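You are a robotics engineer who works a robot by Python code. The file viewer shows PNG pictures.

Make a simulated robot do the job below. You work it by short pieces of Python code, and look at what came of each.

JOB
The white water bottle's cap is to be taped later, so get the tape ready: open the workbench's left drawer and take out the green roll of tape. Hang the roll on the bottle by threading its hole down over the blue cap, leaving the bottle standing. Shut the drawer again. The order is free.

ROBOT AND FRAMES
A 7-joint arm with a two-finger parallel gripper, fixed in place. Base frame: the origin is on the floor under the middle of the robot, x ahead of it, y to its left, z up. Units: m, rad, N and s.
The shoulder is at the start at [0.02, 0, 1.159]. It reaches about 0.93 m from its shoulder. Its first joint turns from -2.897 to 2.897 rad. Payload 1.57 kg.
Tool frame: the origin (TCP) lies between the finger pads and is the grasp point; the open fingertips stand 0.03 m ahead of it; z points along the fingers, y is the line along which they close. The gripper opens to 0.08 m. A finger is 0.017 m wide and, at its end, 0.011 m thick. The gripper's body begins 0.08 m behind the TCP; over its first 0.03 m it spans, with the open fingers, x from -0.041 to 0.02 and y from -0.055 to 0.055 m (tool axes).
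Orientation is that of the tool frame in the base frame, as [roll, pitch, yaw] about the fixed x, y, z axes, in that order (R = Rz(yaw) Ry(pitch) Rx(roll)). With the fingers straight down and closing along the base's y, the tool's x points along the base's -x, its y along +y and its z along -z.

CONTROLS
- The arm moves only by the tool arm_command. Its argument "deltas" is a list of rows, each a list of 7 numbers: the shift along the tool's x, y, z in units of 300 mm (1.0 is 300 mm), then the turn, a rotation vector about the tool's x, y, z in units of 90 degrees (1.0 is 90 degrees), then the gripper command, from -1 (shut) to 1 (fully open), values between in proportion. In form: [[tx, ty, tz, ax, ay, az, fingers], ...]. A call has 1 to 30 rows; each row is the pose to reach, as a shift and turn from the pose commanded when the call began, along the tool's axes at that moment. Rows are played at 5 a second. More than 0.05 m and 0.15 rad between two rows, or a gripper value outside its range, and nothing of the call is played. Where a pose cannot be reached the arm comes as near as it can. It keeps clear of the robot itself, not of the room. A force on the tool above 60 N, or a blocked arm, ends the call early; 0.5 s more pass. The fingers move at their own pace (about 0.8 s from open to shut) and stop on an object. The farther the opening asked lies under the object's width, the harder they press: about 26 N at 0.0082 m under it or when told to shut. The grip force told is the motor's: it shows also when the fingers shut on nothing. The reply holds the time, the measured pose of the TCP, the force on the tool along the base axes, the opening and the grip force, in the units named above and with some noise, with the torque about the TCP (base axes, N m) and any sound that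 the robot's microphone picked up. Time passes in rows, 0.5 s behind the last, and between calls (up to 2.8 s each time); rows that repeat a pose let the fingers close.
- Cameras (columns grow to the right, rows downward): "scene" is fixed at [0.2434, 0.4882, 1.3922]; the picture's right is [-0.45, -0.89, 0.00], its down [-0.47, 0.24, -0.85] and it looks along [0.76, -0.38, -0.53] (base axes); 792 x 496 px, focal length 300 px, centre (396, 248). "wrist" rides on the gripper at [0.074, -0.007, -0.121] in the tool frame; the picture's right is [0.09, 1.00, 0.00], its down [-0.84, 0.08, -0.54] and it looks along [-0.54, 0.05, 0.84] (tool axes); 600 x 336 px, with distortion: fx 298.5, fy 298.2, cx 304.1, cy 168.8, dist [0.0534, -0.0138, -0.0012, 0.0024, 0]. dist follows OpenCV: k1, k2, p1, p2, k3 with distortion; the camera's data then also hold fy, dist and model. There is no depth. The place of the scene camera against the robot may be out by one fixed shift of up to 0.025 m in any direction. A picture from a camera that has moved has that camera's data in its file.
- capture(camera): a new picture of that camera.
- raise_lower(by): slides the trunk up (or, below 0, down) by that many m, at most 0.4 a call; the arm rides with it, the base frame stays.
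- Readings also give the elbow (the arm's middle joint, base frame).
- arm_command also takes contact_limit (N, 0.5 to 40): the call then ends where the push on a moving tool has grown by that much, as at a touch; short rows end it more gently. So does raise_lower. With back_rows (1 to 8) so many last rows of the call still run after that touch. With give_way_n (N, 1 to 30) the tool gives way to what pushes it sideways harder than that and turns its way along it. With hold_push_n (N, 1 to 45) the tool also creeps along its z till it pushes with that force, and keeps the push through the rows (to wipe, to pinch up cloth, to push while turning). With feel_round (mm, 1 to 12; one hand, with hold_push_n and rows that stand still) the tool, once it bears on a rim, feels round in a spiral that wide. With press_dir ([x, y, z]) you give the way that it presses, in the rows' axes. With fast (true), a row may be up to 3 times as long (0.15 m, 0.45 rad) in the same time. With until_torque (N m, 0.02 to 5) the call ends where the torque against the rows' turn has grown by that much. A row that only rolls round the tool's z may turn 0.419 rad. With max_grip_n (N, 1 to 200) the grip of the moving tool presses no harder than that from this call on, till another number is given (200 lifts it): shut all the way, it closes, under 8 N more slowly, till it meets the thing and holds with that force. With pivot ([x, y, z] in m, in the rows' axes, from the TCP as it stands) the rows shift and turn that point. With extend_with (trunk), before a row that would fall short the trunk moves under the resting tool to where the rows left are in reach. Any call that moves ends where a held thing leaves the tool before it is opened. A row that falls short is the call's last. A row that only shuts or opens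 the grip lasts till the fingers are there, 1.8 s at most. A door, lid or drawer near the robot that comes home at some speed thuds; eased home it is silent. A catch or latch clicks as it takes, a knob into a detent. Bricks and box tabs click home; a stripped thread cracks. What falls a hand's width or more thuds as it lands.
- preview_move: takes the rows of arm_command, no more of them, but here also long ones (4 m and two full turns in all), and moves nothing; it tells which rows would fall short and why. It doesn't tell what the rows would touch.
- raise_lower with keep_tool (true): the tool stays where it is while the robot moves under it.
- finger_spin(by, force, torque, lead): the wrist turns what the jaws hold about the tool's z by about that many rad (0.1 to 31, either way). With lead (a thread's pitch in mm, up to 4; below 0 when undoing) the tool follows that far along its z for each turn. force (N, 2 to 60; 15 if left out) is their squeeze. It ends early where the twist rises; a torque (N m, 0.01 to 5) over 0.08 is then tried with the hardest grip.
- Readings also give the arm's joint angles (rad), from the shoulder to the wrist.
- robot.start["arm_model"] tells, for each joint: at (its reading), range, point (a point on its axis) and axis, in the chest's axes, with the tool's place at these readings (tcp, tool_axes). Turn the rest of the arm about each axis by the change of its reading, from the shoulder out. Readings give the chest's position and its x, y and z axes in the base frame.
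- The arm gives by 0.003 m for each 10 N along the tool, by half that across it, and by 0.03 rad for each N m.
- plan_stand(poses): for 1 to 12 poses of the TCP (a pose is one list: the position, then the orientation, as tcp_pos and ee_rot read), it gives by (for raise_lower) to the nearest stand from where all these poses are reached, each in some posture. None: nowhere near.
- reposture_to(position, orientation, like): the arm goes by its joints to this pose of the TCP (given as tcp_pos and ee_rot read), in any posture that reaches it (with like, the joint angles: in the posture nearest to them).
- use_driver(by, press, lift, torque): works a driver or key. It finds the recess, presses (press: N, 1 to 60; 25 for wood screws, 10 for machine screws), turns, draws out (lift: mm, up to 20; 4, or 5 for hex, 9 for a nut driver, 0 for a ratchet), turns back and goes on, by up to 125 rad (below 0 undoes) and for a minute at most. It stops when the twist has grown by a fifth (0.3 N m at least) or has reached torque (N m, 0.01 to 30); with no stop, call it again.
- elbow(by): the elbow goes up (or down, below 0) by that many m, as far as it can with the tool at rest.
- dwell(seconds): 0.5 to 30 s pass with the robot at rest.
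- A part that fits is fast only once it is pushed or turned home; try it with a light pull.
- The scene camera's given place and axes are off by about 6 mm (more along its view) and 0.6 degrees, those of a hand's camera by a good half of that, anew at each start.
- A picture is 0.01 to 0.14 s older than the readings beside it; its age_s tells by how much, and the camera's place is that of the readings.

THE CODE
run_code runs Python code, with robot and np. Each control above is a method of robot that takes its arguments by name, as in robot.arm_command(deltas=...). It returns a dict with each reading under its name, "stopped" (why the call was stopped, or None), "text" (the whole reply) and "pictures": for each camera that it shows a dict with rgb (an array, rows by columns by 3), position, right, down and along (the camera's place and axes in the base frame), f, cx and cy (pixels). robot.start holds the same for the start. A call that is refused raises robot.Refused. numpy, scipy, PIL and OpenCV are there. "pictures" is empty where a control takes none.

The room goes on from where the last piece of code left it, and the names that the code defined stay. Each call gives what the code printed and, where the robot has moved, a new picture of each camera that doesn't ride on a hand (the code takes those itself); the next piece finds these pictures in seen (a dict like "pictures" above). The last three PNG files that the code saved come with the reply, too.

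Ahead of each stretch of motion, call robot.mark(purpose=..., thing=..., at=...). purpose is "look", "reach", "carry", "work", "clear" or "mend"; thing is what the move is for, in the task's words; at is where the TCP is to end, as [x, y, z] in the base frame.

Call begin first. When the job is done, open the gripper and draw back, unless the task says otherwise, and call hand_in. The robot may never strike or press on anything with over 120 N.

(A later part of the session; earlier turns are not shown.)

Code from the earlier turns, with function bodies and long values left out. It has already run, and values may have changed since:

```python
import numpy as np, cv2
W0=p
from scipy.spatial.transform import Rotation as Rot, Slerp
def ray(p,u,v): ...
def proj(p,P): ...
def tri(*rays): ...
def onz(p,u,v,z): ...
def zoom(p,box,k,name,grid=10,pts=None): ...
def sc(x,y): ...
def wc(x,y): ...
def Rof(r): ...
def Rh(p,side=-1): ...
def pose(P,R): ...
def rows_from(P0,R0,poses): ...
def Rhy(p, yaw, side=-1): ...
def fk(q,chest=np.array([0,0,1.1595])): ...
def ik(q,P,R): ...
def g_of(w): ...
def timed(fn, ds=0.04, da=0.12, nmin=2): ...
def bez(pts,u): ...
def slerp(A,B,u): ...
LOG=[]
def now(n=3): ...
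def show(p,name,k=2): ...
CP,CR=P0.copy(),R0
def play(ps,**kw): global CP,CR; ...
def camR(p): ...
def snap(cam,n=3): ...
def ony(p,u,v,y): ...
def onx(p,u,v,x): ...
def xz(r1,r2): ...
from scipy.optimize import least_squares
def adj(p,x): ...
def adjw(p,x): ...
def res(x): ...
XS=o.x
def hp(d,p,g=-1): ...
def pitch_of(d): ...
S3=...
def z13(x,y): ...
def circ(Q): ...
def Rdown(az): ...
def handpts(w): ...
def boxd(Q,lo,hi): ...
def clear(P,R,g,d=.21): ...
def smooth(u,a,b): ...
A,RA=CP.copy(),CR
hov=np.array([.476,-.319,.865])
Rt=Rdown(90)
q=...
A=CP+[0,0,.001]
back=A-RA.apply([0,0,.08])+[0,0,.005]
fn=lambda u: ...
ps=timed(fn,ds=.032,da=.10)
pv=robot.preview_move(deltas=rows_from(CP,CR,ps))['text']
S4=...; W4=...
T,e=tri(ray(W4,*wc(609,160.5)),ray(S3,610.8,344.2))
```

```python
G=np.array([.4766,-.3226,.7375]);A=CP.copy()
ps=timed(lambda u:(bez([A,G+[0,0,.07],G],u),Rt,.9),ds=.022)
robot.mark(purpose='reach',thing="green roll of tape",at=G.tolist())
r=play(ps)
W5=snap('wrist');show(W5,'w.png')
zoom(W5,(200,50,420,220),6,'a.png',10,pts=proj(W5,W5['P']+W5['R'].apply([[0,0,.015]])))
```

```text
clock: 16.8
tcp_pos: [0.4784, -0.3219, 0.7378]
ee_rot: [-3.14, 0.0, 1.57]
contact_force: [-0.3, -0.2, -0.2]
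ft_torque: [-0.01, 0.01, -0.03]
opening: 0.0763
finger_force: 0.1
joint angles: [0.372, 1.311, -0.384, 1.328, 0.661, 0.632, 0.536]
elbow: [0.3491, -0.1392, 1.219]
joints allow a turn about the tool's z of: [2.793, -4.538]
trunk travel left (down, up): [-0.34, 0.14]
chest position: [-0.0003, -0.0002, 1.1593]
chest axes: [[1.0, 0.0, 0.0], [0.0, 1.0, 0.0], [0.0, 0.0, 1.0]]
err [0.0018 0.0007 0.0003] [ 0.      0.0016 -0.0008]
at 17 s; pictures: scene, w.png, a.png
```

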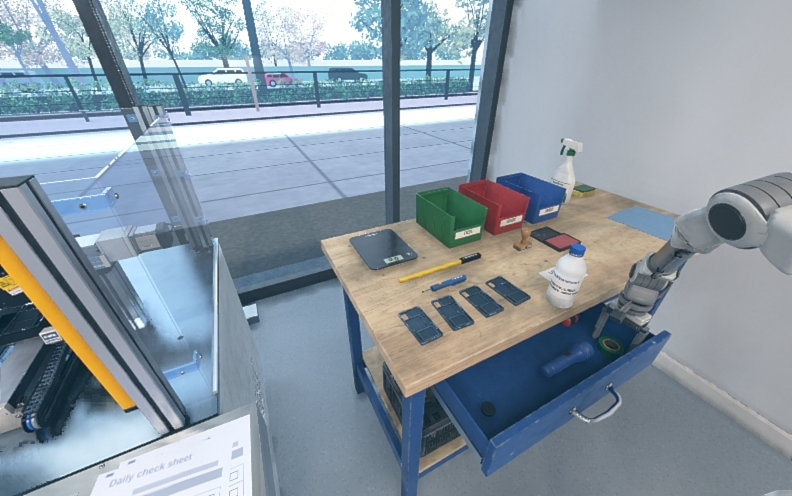

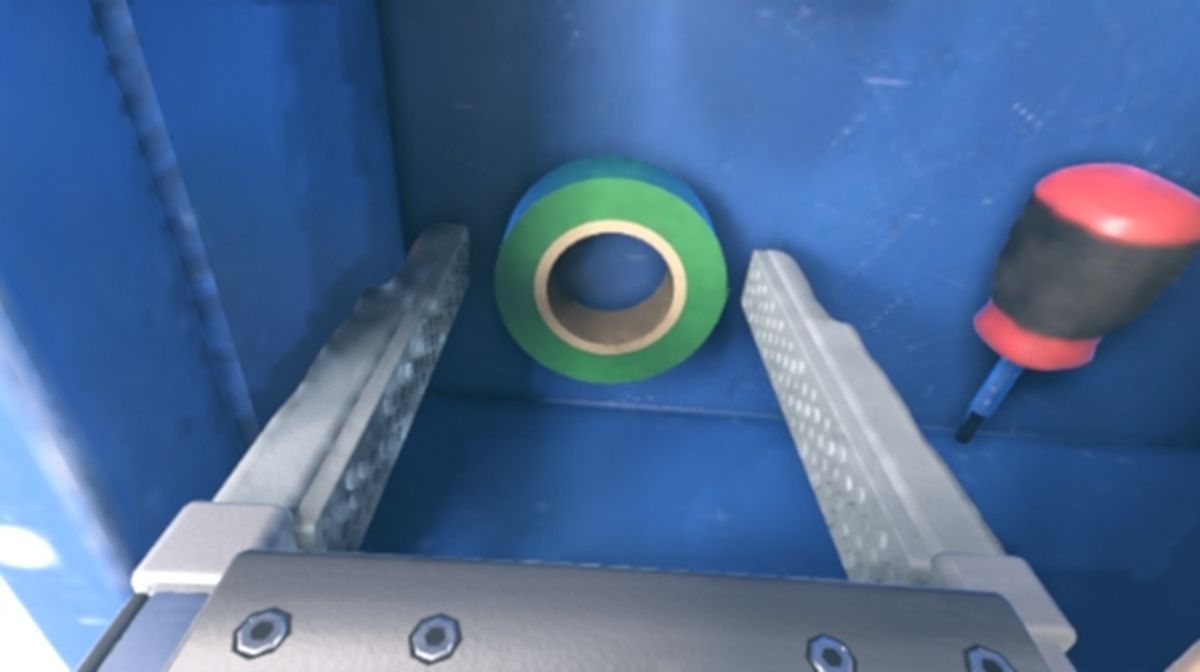

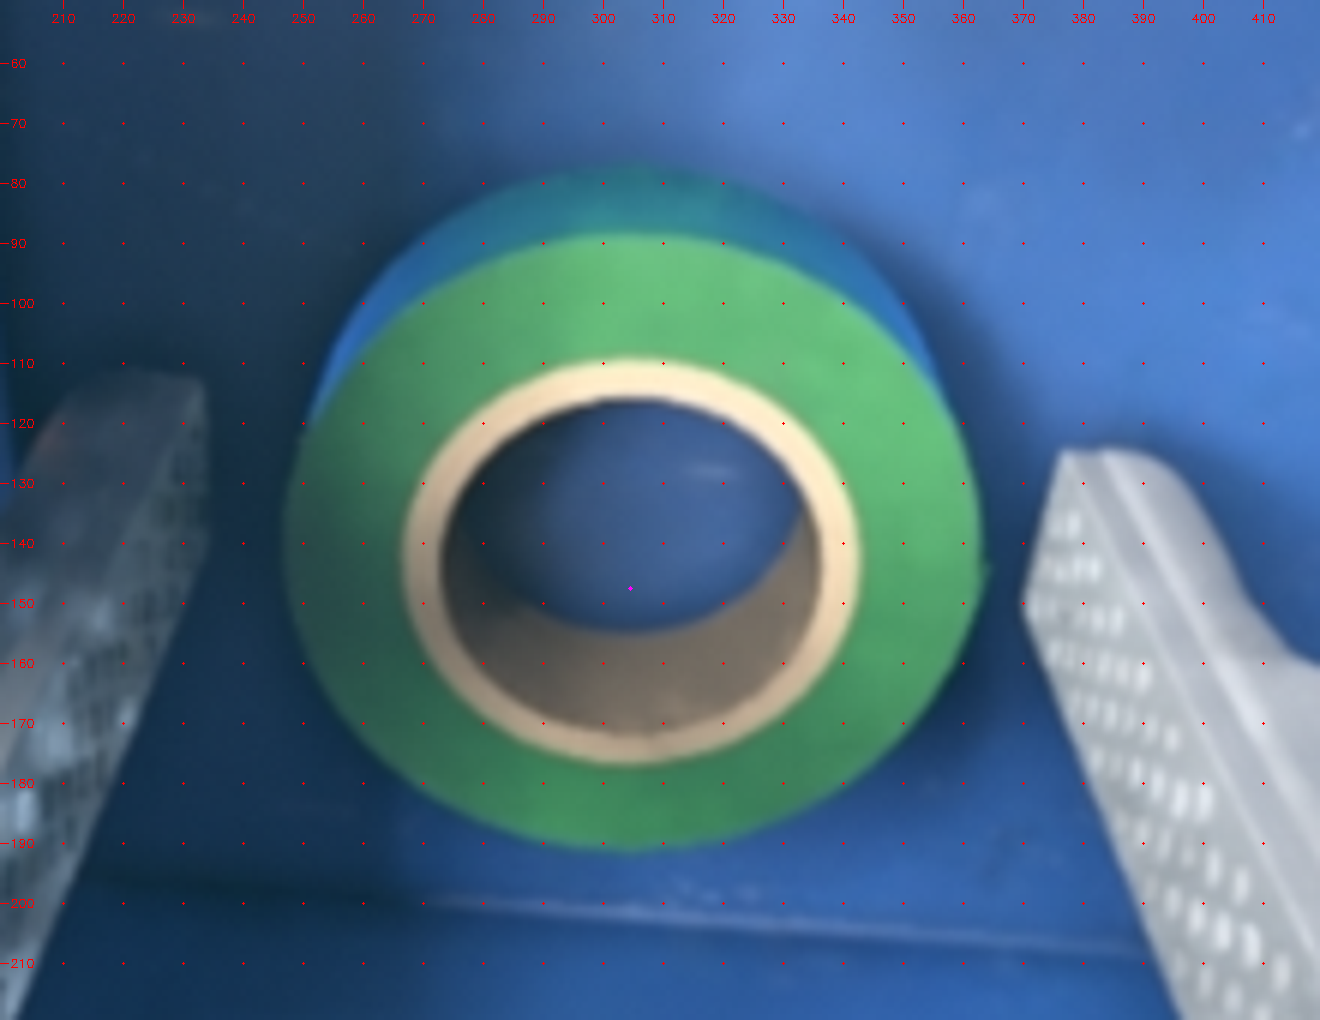

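```python
r=play([(G,Rt,-1)])
W6=snap('wrist')
if 0.055<r['opening']<0.07:
    B=np.array([.568,-.236,1.088])
    ps=timed(lambda u:(bez([G,G+[0,0,.15],G+[0,0,.28],G+[0,0,.37],B],u),Rt,-1),ds=.032)
    print([clear(P,R,.6).round(3) for P,R,g in ps])
    pv=robot.preview_move(deltas=rows_from(CP,CR,ps))['text'];print(pv)
    if 'every row' in pv:
        robot.mark(purpose='carry',thing="green roll of tape",at=B.tolist())
        play(ps)
        W7=snap('wrist',5);show(W7,'w.png');S7=adj(snap('scene',5),XS);zoom(S7,(540,180,660,280),10,'a.png',10)
```

```text
clock: 17.9
tcp_pos: [0.4783, -0.3218, 0.7379]
ee_rot: [-3.14, 0.0, 1.57]
contact_force: [-0.6, 0.2, 0.0]
mean force: [-0.19, -0.06, -0.16]
ft_torque: [0.0, 0.02, 0.04]
opening: 0.0606
finger_force: 26.4
joint angles: [0.372, 1.311, -0.384, 1.328, 0.661, 0.632, 0.536]
elbow: [0.3491, -0.1392, 1.219]
joints allow a turn about the tool's z of: [2.793, -4.538]
trunk travel left (down, up): [-0.34, 0.14]
chest position: [-0.0003, -0.0002, 1.1593]
chest axes: [[1.0, 0.0, 0.0], [0.0, 1.0, 0.0], [0.0, 0.0, 1.0]]
err [0.0017 0.0008 0.0004] [ 0.      0.0016 -0.0008]
[array([0.014, 0.012, 0.14 , 0.055]), array([0.014, 0.015, 0.146, 0.055]), array([0.014, 0.015, 0.157, 0.055]), array([0.021, 0.015, 0.173, 0.055]), array([0.021, 0.016, 0.176, 0.055]), array([0.021, 0.021, 0.184, 0.055]), array([0.026, 0.041, 0.196, 0.055]), array([0.038, 0.07 , 0.212, 0.055]), array([0.064, 0.099, 0.23 , 0.059]), array([0.092, 0.129, 0.251, 0.075]), array([0.121, 0.159, 0.273, 0.088]), array([0.149, 0.189, 0.296, 0.083]), array([0.176, 0.218, 0.318, 0.074]), array([0.198, 0.242, 0.336, 0.065]), array([0.208, 0.257, 0.346, 0.056]), array([0.21 , 0.264, 0.35 , 0.048]), array([0.21 , 0.268, 0.352, 0.042]), array([0.208, 0.269, 0.353, 0.039]), array([0.208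, 0.27 , 0.353, 0.038])]
every row is in reach
clock: 22.1
tcp_pos: [0.5691, -0.2357, 1.0886]
ee_rot: [-3.14, -0.002, 1.566]
contact_force: [0.4, 0.6, -0.4]
ft_torque: [0.01, 0.04, 0.0]
opening: 0.0606
finger_force: 26.0
joint angles: [0.084, 0.81, -0.593, 1.196, 0.44, 1.264, 0.911]
elbow: [0.2974, -0.0431, 1.3877]
joints allow a turn about the tool's z of: [2.269, -4.363]
trunk travel left (down, up): [-0.34, 0.14]
chest position: [-0.0001, -0.0, 1.1598]
chest axes: [[1.0, 0.0, -0.0001], [0.0, 1.0, 0.0], [0.0001, 0.0, 1.0]]
err [0.0011 0.0003 0.0006] [ 0.002   0.0016 -0.0048]
at 22 s; pictures: scene, w.png, a.png
```

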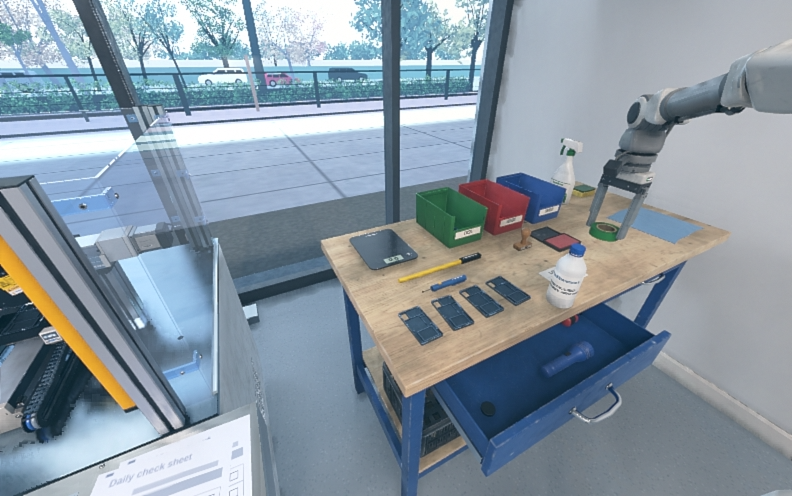

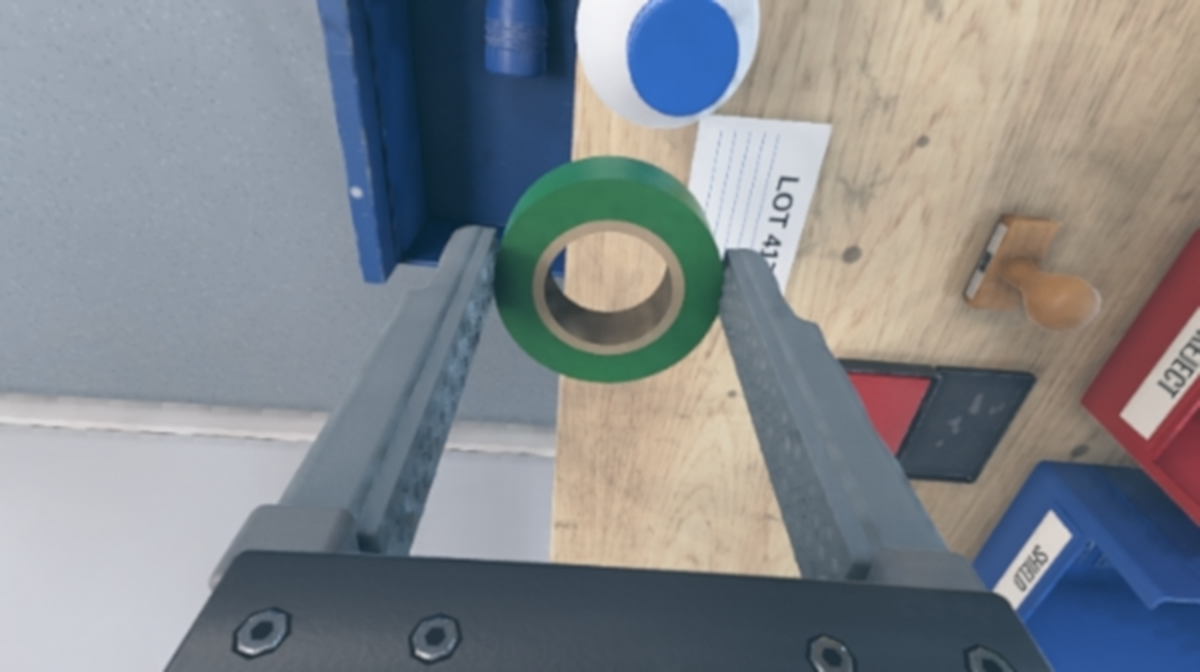

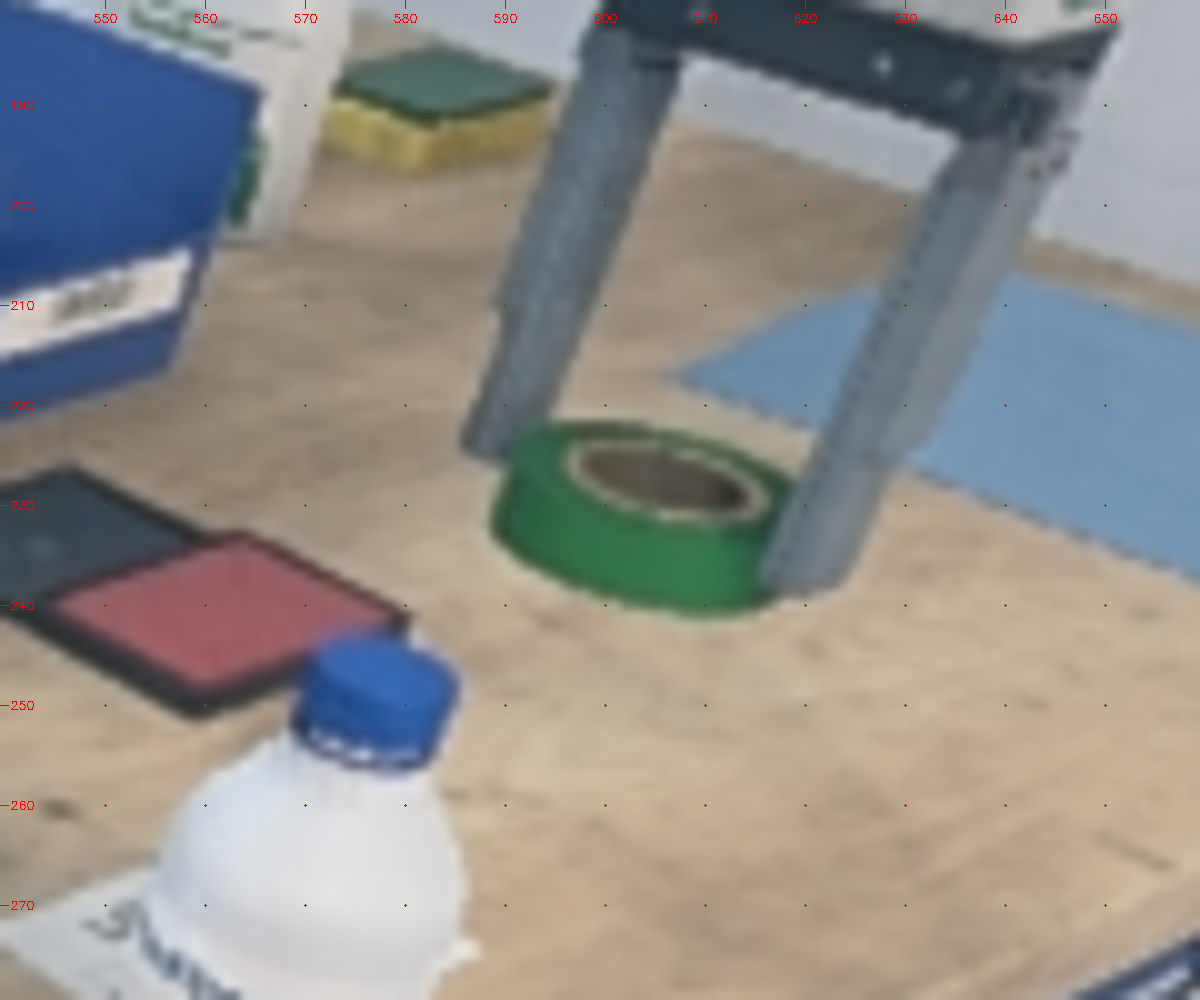

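```python
from scipy.ndimage import map_coordinates, gaussian_filter1d
def fitc(p,c,r,z,angs=None,win=3.0,it=3):
    img=p['rgb'].astype(float);c=np.array(c[:2],float)
    if angs is None: angs=np.arange(0,360,5)
    for _ in range(it):
        Q=[];UV=[]
        for a in np.radians(angs):
            e=np.array([np.cos(a),np.sin(a)])
            u0,u1=proj(p,[[*(c+r*e),z],[*(c+(r+.001)*e),z]]);n=(u1-u0)/np.linalg.norm(u1-u0)
            t=np.arange(-win,win+.01,.1);uv=u0+t[:,None]*n
            if uv[:,1].min()<1: continue
            pr=np.stack([map_coordinates(img[...,k],[uv[:,1],uv[:,0]],order=1) for k in range(3)],1)
            g=np.linalg.norm(gaussian_filter1d(pr,6,axis=0,order=1,mode='nearest'),axis=1);i=g.argmax()
            UV.append(uv[i]);Q.append(onz(p,*uv[i],z))
        Q=np.array(Q)
        o=least_squares(lambda x:np.linalg.norm(Q[:,:2]-x[:2],axis=1)-x[2],[*c,r],loss='cauchy',f_scale=.0003);c,r=o.x[:2],o.x[2]
    return c,r,np.std(o.fun),np.array(UV)
print(W7['P'],W7['R'].as_euler('xyz'),W5['P'],W4['P'])
for z in(.719,.722,.725):
    print(z,fitc(W4,[.4763,-.3217],.0208,z,win=1.8)[:3],fitc(W5,[.4763,-.3217],.0208,z)[:3],fitc(W5,[.4763,-.3217],.0315,z)[:3])
pts=[]
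for z in(1.015,1.02,1.025):
    a=fitc(W7,onz(W7,341,28,z),.015,z);b=fitc(W0,onz(W0,222.7,211.3,z),.015,z,angs=np.arange(-110,80,5),win=2)
    print('cap',z,a[:3],b[:3],onz(S7,578,246.8,z))
pts+=list(a[3])
for dz in(.013,.015,.017):
    z=W7['P'][2]-dz
    h=fitc(W7,onz(W7,303.5,145,z),.0174,z);o_=fitc(W7,h[0],.0315,z);print('hole',dz,h[:3],o_[:3],onz(S7,606,227.4,z))
pts+=list(h[3])+list(o_[3])
for dz in(.032,.034,.036):
    z=W7['P'][2]-dz
    hb=fitc(W7,h[0],.0174,z,angs=np.arange(-160,-19,4));print('hole bottom',dz,hb[:3])
pts+=list(hb[3])
zoom(W7,(220,0,400,200),5,'a.png',0,pts=pts)
```

```text
[ 0.5692 -0.2371  1.0879] [-3.1415  0.0008  1.5658] [ 0.4784 -0.3217  0.7369] [ 0.4765 -0.3194  0.8656]
0.719 (array([ 0.4761, -0.3238]), np.float64(0.020251647861372096), np.float64(7.55406013232102e-05)) (array([ 0.4785, -0.3221]), np.float64(0.0199675050611408), np.float64(5.388281684352588e-05)) (array([ 0.4784, -0.322 ]), np.float64(0.030335077194205702), np.float64(0.00035145020509934295))
0.722 (array([ 0.476 , -0.3229]), np.float64(0.02002522956954993), np.float64(8.066304488263142e-05)) (array([ 0.4783, -0.3205]), np.float64(0.01953787391108029), np.float64(4.9759228826011554e-05)) (array([ 0.4782, -0.3204]), np.float64(0.029739801086687098), np.float64(0.00040005629290428224))
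0.725 (array([ 0.4759, -0.322 ]), np.float64(0.019796410946853814), np.float64(7.86147523538103e-05)) (array([ 0.4762, -0.3228]), np.float64(0.020086345542289576), np.float64(0.0008523647857336538)) (array([ 0.4772, -0.319 ]), np.float64(0.029772018055639386), np.float64(0.0007558896702606789))
cap 1.015 (array([ 0.5862, -0.1879]), np.float64(0.016218422478933302), np.float64(0.00043433088332694205)) (array([ 0.5885, -0.19  ]), np.float64(0.01570342564363993), np.float64(0.0001255388565609289)) [ 0.5883 -0.1951  1.015 ]
cap 1.02 (array([ 0.5856, -0.1872]), np.float64(0.015804575613299694), np.float64(0.00041911264453509996)) (array([ 0.584 , -0.1886]), np.float64(0.015422680091224305), np.float64(0.0001228211234293872)) [ 0.5837 -0.1863  1.02  ]
cap 1.025 (array([ 0.585 , -0.1866]), np.float64(0.015390155056147135), np.float64(0.00040586456542782167)) (array([ 0.5794, -0.1872]), np.float64(0.015160850454333349), np.float64(0.0001062740471851023)) [ 0.5791 -0.1775  1.025 ]
hole 0.013 (array([ 0.5686, -0.2349]), np.float64(0.016249994482955197), np.float64(0.00018917718758381012)) (array([ 0.5685, -0.233 ]), np.float64(0.03060869011325688), np.float64(0.0007434382908302492)) [ 0.5593 -0.2209  1.0749]
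hole 0.015 (array([ 0.5687, -0.236 ]), np.float64(0.01649279256949621), np.float64(0.0001926788572002344)) (array([ 0.5686, -0.2359]), np.float64(0.029525743451019684), np.float64(0.0002316928606226605)) [ 0.5613 -0.2252  1.0729]
hole 0.017 (array([ 0.5688, -0.2371]), np.float64(0.016734203439289247), np.float64(0.00019379500507649494)) (array([ 0.5687, -0.237 ]), np.float64(0.02995924377677396), np.float64(0.00023152576879614497)) [ 0.5633 -0.2296  1.0709]
hole bottom 0.032 (array([ 0.5685, -0.2354]), np.float64(0.01652523647031101), np.float64(7.279029331721604e-05))
hole bottom 0.034 (array([ 0.5686, -0.2364]), np.float64(0.016753147738452052), np.float64(7.374266648146453e-05))
hole bottom 0.036 (array([ 0.5687, -0.2373]), np.float64(0.01695171651975029), np.float64(7.404044356906351e-05))
at 22 s; pictures: a.png
```

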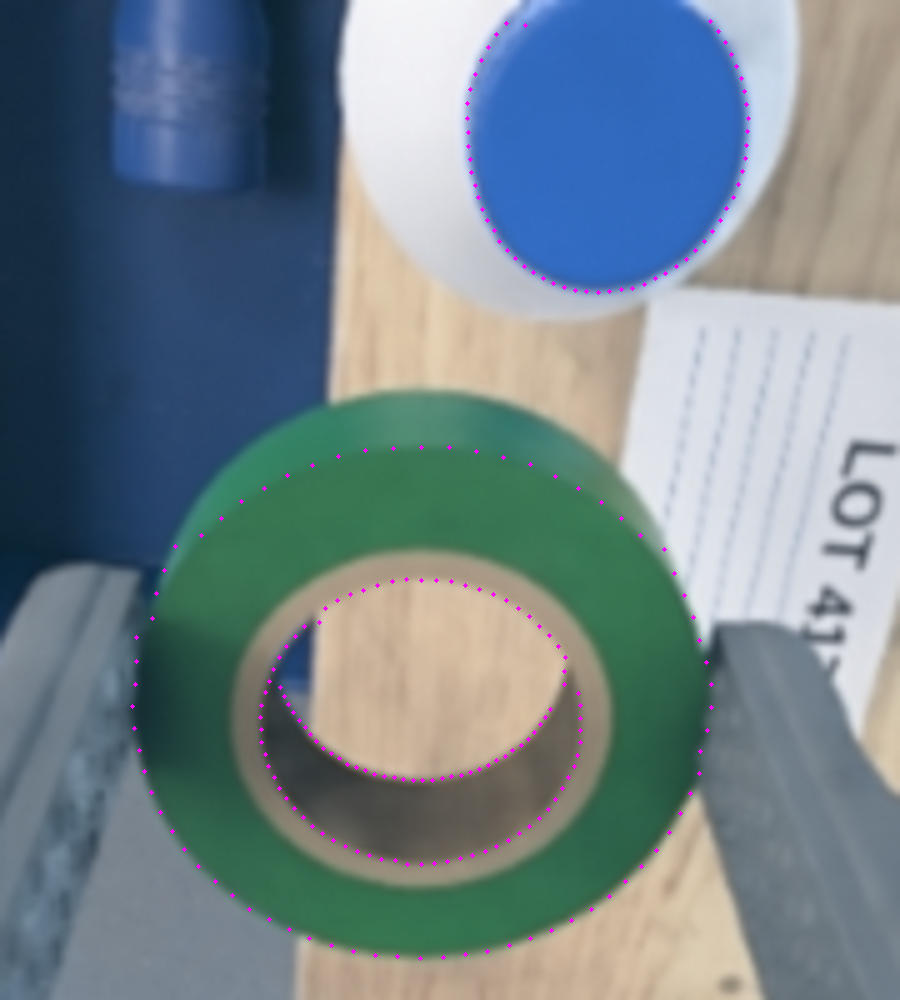

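```python
A=CP.copy();C=np.array([A[0]+.0168,A[1]+.0514,1.064])
ps=timed(lambda u:(bez([A,C+[0,0,.02],C],u),Rt,-1),ds=.016)
robot.mark(purpose='carry',thing="green roll of tape",at=C.tolist())
play(ps)
W8=snap('wrist',5);S8=adj(snap('scene',5),XS);zoom(S8,(545,205,625,275),14,'b.png',10)
print(W8['P'])
zt=W8['P'][2]
h=fitc(W8,onz(W8,303.5,145,zt-.0205),.0172,zt-.0205,win=2.5);print('hole',h[:3])
zoom(W8,(220,40,400,200),6,'a.png',10,pts=h[3])
```

```text
clock: 23.6
tcp_pos: [0.585, -0.1842, 1.0623]
ee_rot: [-3.14, -0.002, 1.566]
contact_force: [-0.6, -0.3, -0.4]
ft_torque: [0.01, 0.0, 0.03]
opening: 0.0606
finger_force: 26.1
joint angles: [-0.021, 0.833, -0.606, 1.244, 0.468, 1.206, 0.979]
elbow: [0.3031, -0.0126, 1.3804]
joints allow a turn about the tool's z of: [2.269, -4.712]
trunk travel left (down, up): [-0.34, 0.14]
chest position: [-0.0002, -0.0, 1.1602]
chest axes: [[1.0, 0.0, 0.0], [0.0, 1.0, 0.0], [0.0, 0.0, 1.0]]
err [ 0.0002  0.0004 -0.0017] [ 0.002   0.0016 -0.0048]
[ 0.5855 -0.1844  1.0631]
hole (array([ 0.5852, -0.1863]), np.float64(0.017057686593649913), np.float64(0.00023452057562135917))
at 24 s; pictures: scene, b.png, a.png
```

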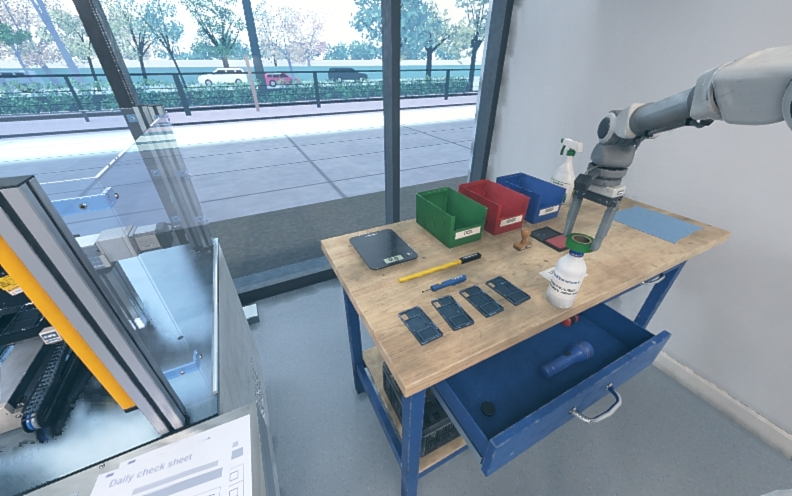

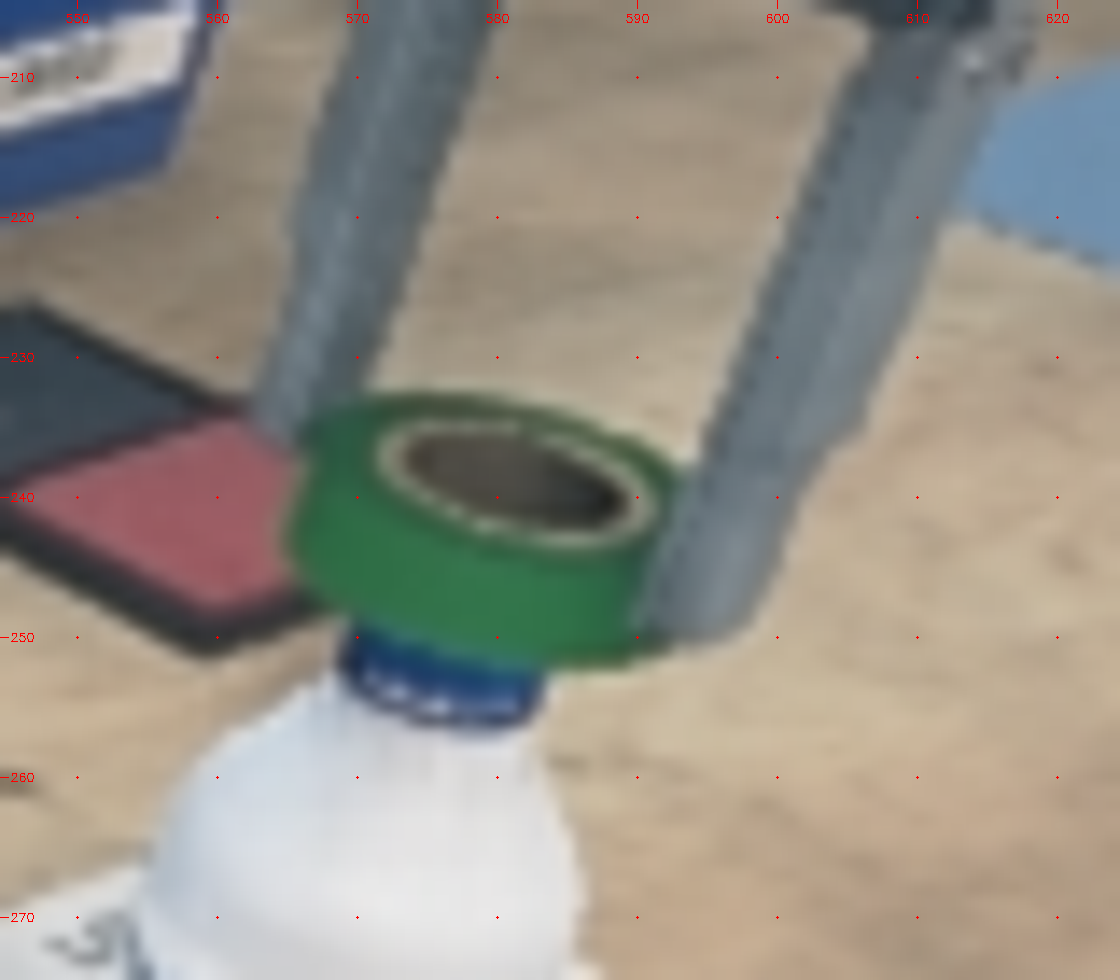

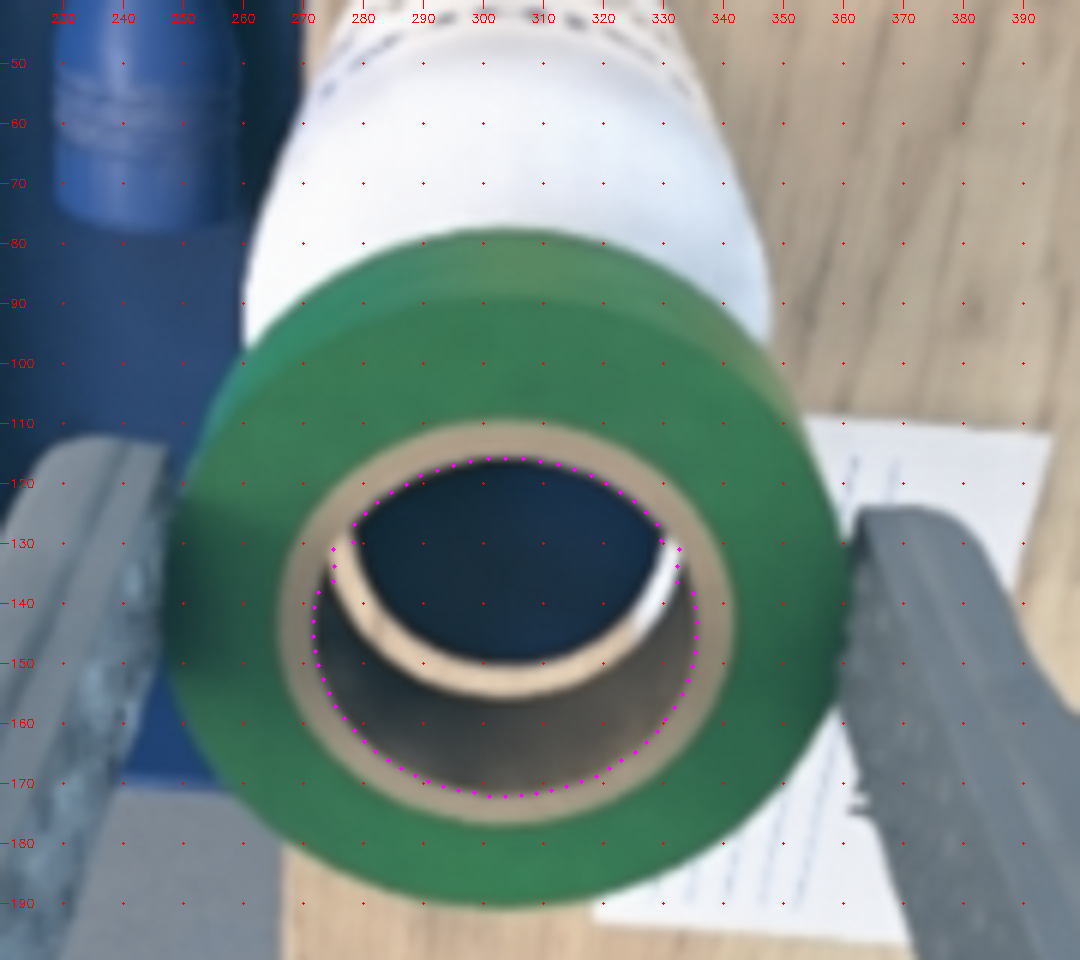

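```python
A=CP.copy()
zs=list(np.arange(1.061,1.0425,-.003))+list(np.arange(1.041,1.0279,-.0015))
ps=[(np.array([A[0],A[1],z]),Rt,-1) for z in zs]
robot.mark(purpose='carry',thing="green roll of tape, down over the blue cap",at=[float(A[0]),float(A[1]),1.034])
r=play(ps,contact_limit=2.5)
W9=snap('wrist',3);S9=adj(snap('scene',5),XS);zoom(S9,(535,215,625,315),11,'b.png',10)
zoom(W9,(220,40,400,200),6,'a.png',10)
```

```text
clock: 27.0
tcp_pos: [0.5852, -0.1833, 1.0336]
ee_rot: [3.14, -0.003, 1.571]
contact_force: [0.6, -0.3, 0.2]
ft_torque: [0.02, 0.02, 0.06]
opening: 0.0606
finger_force: 26.0
joint angles: [-0.017, 0.862, -0.588, 1.274, 0.483, 1.145, 0.967]
elbow: [0.3128, -0.0119, 1.3738]
joints allow a turn about the tool's z of: [2.269, -4.712]
trunk travel left (down, up): [-0.34, 0.14]
chest position: [-0.0002, -0.0, 1.1602]
chest axes: [[1.0, 0.0, 0.0], [0.0, 1.0, 0.0], [0.0, 0.0, 1.0]]
stopped in row 14: the force on the tool changed by as much as was asked; the commanded pose now lies on the row's line, as far along as the tool got
** resynced
err [0.0004 0.0013 0.0046] [ 0.003  -0.0016  0.0002]
at 27 s; pictures: scene, b.png, a.png
```

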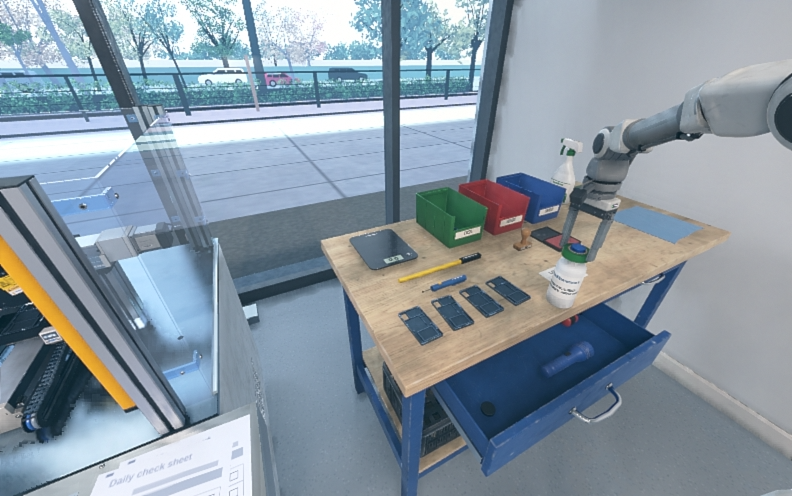

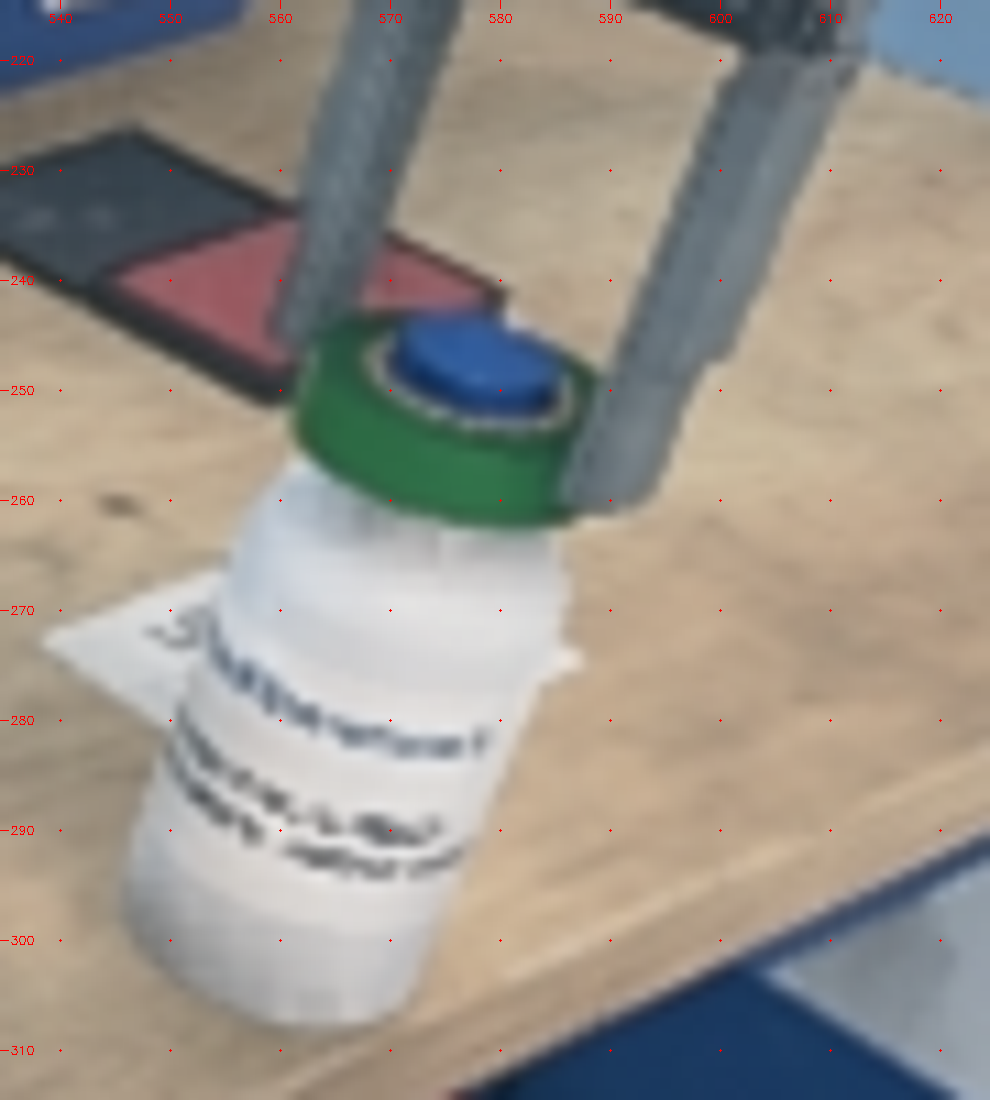

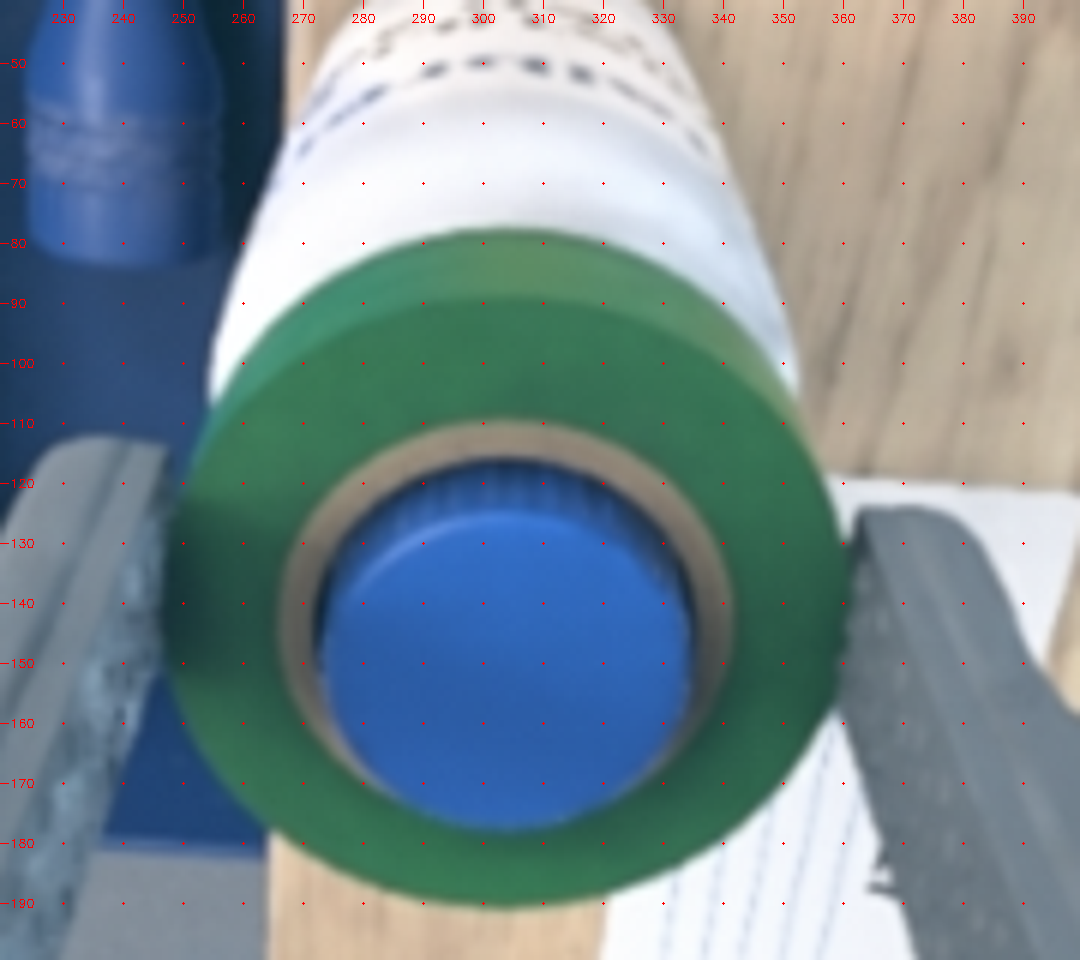

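```python
CP=np.array([C[0],C[1],1.034]);CR=Rt
robot.mark(purpose='clear',thing="green roll of tape",at=CP.tolist())
play([(CP.copy(),Rt,1)])
W10=snap('wrist',3);zoom(W10,(200,40,420,200),5,'a.png',10)
a,b=[cv2.cvtColor(p['rgb'][370:440,550:640],cv2.COLOR_RGB2GRAY).astype(np.float32) for p in(S4,S9)]
print('drawer shift px',cv2.phaseCorrelate(a,b))
a,b=[cv2.cvtColor(p['rgb'][420:480,470:550],cv2.COLOR_RGB2GRAY).astype(np.float32) for p in(S3,S9)]
print('drawer shift px',cv2.phaseCorrelate(a,b))
A=CP.copy();E,RE,_=hp(.21,42);E=E+[0,0,.0015]
back=E-RE.apply([0,0,.07])+[0,0,.002]
fn=lambda u:(bez([A,A+[0,0,.09],A+[-.01,0,.13],[.33,-.20,1.08],[.31,-.19,.89],back,E],u),slerp(Rt,RE,(u-.35)/.6),1-1.1*smooth(u,.35,.75))
ps=timed(fn,ds=.032,da=.10)
q=LOG[-1]['joint angles']
for P,R,g in ps:
    q=ik(q,P,R);print(P,clear(P,R,g).round(3),q.round(2))
print(robot.preview_move(deltas=rows_from(CP,CR,ps))['text'])
```

```text
clock: 27.6
tcp_pos: [0.5851, -0.1844, 1.0338]
ee_rot: [3.14, -0.003, 1.571]
contact_force: [0.4, -0.2, -0.4]
mean force: [0.23, 0.15, -0.09]
ft_torque: [-0.01, -0.01, 0.01]
opening: 0.0797
finger_force: 0.1
joint angles: [-0.016, 0.862, -0.588, 1.276, 0.483, 1.145, 0.965]
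elbow: [0.3128, -0.0119, 1.3738]
joints allow a turn about the tool's z of: [2.269, -4.712]
trunk travel left (down, up): [-0.34, 0.14]
chest position: [-0.0002, -0.0, 1.1602]
chest axes: [[1.0, 0.0, 0.0], [0.0, 1.0, 0.0], [0.0, 0.0, 1.0]]
err [ 0.0003  0.0002 -0.0002] [ 0.003  -0.0016  0.0002]
drawer shift px ((-0.10129182486425492, -0.19154088255201174), 1.014209563791016)
drawer shift px ((0.2139149578798083, 0.09549146999917824), 1.0011510664224625)
[ 0.5848 -0.1846  1.0367] [0.157 0.229 0.308 0.005] [-0.02  0.86 -0.59  1.28  0.48  1.15  0.96]
[ 0.5847 -0.1846  1.0447] [0.165 0.235 0.315 0.005] [-0.02  0.85 -0.59  1.27  0.47  1.16  0.97]
[ 0.584  -0.1846  1.0579] [0.178 0.246 0.325 0.009] [-0.02  0.83 -0.6   1.26  0.47  1.19  0.97]
[ 0.5808 -0.1848  1.076 ] [0.196 0.261 0.339 0.026] [-0.03  0.8  -0.61  1.25  0.46  1.22  0.98]
[ 0.5686 -0.1854  1.096 ] [0.216 0.274 0.35  0.046] [-0.04  0.75 -0.63  1.29  0.44  1.24  0.97]
[ 0.5416 -0.1864  1.1049] [0.225 0.274 0.347 0.055] [-0.06  0.68 -0.64  1.4   0.41  1.2   0.95]
[ 0.5106 -0.1873  1.0995] [0.219 0.261 0.331 0.049] [-0.09  0.61 -0.66  1.54  0.4   1.13  0.91]
[ 0.4818 -0.1875  1.0868] [0.208 0.244 0.31  0.041] [-0.09  0.54 -0.66  1.68  0.4   1.04  0.87]
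[ 0.4551 -0.1872  1.0699] [0.198 0.224 0.286 0.049] [-0.06  0.47 -0.64  1.84  0.45  0.91  0.75]
[ 0.4304 -0.1863  1.0502] [0.188 0.201 0.261 0.069] [-0.    0.43 -0.6   1.97  0.54  0.8   0.62]
[ 0.4079 -0.1846  1.0282] [0.18  0.179 0.236 0.092] [ 0.09  0.4  -0.54  2.09  0.65  0.7   0.44]
[ 0.3874 -0.1821  1.0043] [0.175 0.157 0.21  0.115] [ 0.2   0.4  -0.46  2.19  0.81  0.61  0.21]
[ 0.369  -0.1788  0.9789] [0.172 0.135 0.183 0.136] [ 0.34  0.42 -0.36  2.28  1.02  0.56 -0.07]
[ 0.353  -0.1744  0.952 ] [0.173 0.114 0.156 0.154] [ 0.49  0.47 -0.25  2.35  1.27  0.53 -0.4 ]
[ 0.3395 -0.1689  0.924 ] [0.175 0.095 0.129 0.169] [ 0.6   0.55 -0.19  2.4   1.52  0.56 -0.74]
[ 0.3288 -0.162   0.8951] [0.179 0.073 0.101 0.18 ] [ 0.66  0.66 -0.17  2.42  1.71  0.64 -1.03]
[ 0.3212 -0.1535  0.8657] [0.184 0.053 0.075 0.188] [ 0.71  0.8  -0.16  2.43  1.84  0.76 -1.24]
[ 0.3175 -0.1432  0.8361] [0.187 0.038 0.05  0.192] [ 0.75  0.94 -0.15  2.41  1.91  0.87 -1.4 ]
[ 0.3181 -0.1319  0.8096] [0.186 0.034 0.027 0.197] [ 0.79  1.07 -0.12  2.36  1.94  0.97 -1.51]
[ 0.3225 -0.1215  0.7892] [0.183 0.029 0.014 0.199] [ 0.81  1.18 -0.1   2.31  1.95  1.04 -1.58]
[ 0.3283 -0.1136  0.7756] [0.18  0.023 0.007 0.199] [ 0.83  1.25 -0.08  2.27  1.94  1.09 -1.61]
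[ 0.3346 -0.1076  0.7662] [0.176 0.017 0.01  0.199] [ 0.82  1.28 -0.06  2.24  1.96  1.09 -1.62]
[ 0.3393 -0.1042  0.7609] [0.173 0.012 0.011 0.198] [ 0.81  1.29 -0.05  2.23  1.98  1.08 -1.63]
[ 0.3409 -0.1031  0.7593] [0.172 0.011 0.011 0.198] [ 0.8   1.3  -0.05  2.23  1.99  1.08 -1.63]
every row is in reach
at 28 s; pictures: scene, a.png
```

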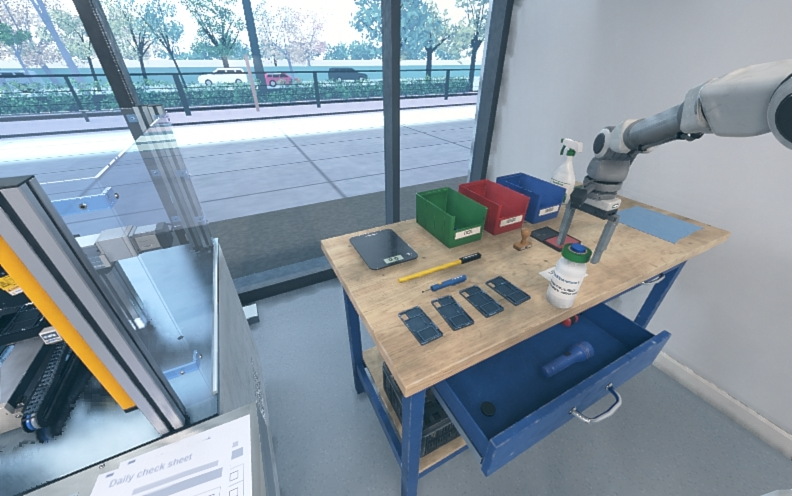

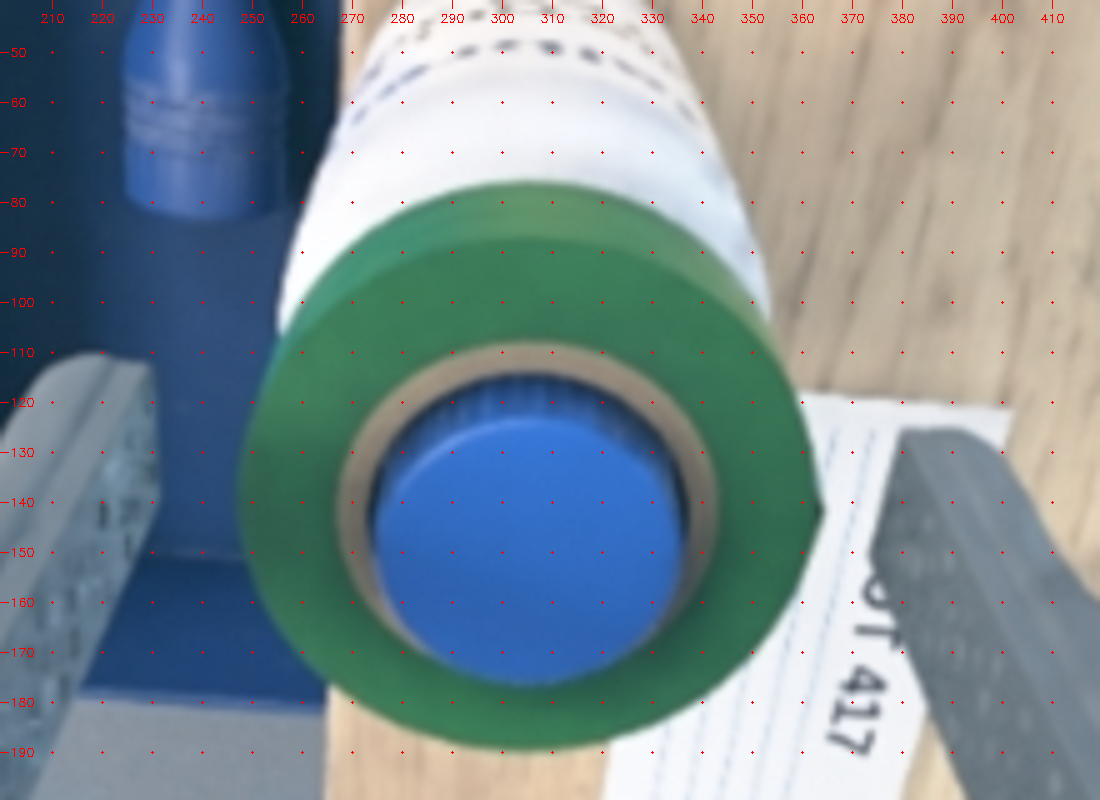

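```python
back=E-RE.apply([0,0,.085])+[0,0,-.003]
fn=lambda u:(bez([A,A+[0,0,.08],A+[-.01,0,.115],[.33,-.20,1.07],[.31,-.19,.87],back,E],u),slerp(Rt,RE,(u-.35)/.62),1-.85*smooth(u,.35,.75)-.2*smooth(u,.95,1))
ps=timed(fn,ds=.030,da=.10)
pv=robot.preview_move(deltas=rows_from(CP,CR,ps))['text'];print(len(ps),pv,np.min([clear(*p) for p in ps],0))
if 'every row' in pv:
    robot.mark(purpose='reach',thing="left drawer's handle",at=E.tolist())
    play(ps)
    W11=snap('wrist');show(W11,'w.png');S11=adj(snap('scene'),XS);zoom(S11,(480,230,720,470),5,'a.png',20)
```

```text
25 every row is in reach [0.1564 0.0101 0.0119 0.0047]
clock: 33.0
tcp_pos: [0.3408, -0.1039, 0.7598]
ee_rot: [2.256, -0.285, 1.904]
contact_force: [-0.2, 0.0, -0.4]
ft_torque: [-0.02, 0.0, -0.04]
opening: 0.0377
finger_force: 0.1
joint angles: [0.822, 1.297, -0.033, 2.229, 1.983, 1.063, -1.639]
elbow: [0.2631, -0.263, 1.2251]
joints allow a turn about the tool's z of: [6.109, -2.094]
trunk travel left (down, up): [-0.34, 0.14]
chest position: [-0.0002, -0.0, 1.1601]
chest axes: [[1.0, 0.0, 0.0], [0.0, 1.0, 0.0], [0.0, 0.0, 1.0]]
err [-0.0001 -0.0008  0.0005] [-0.0018  0.0001 -0.0002]
at 33 s; pictures: scene, w.png, a.png
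```

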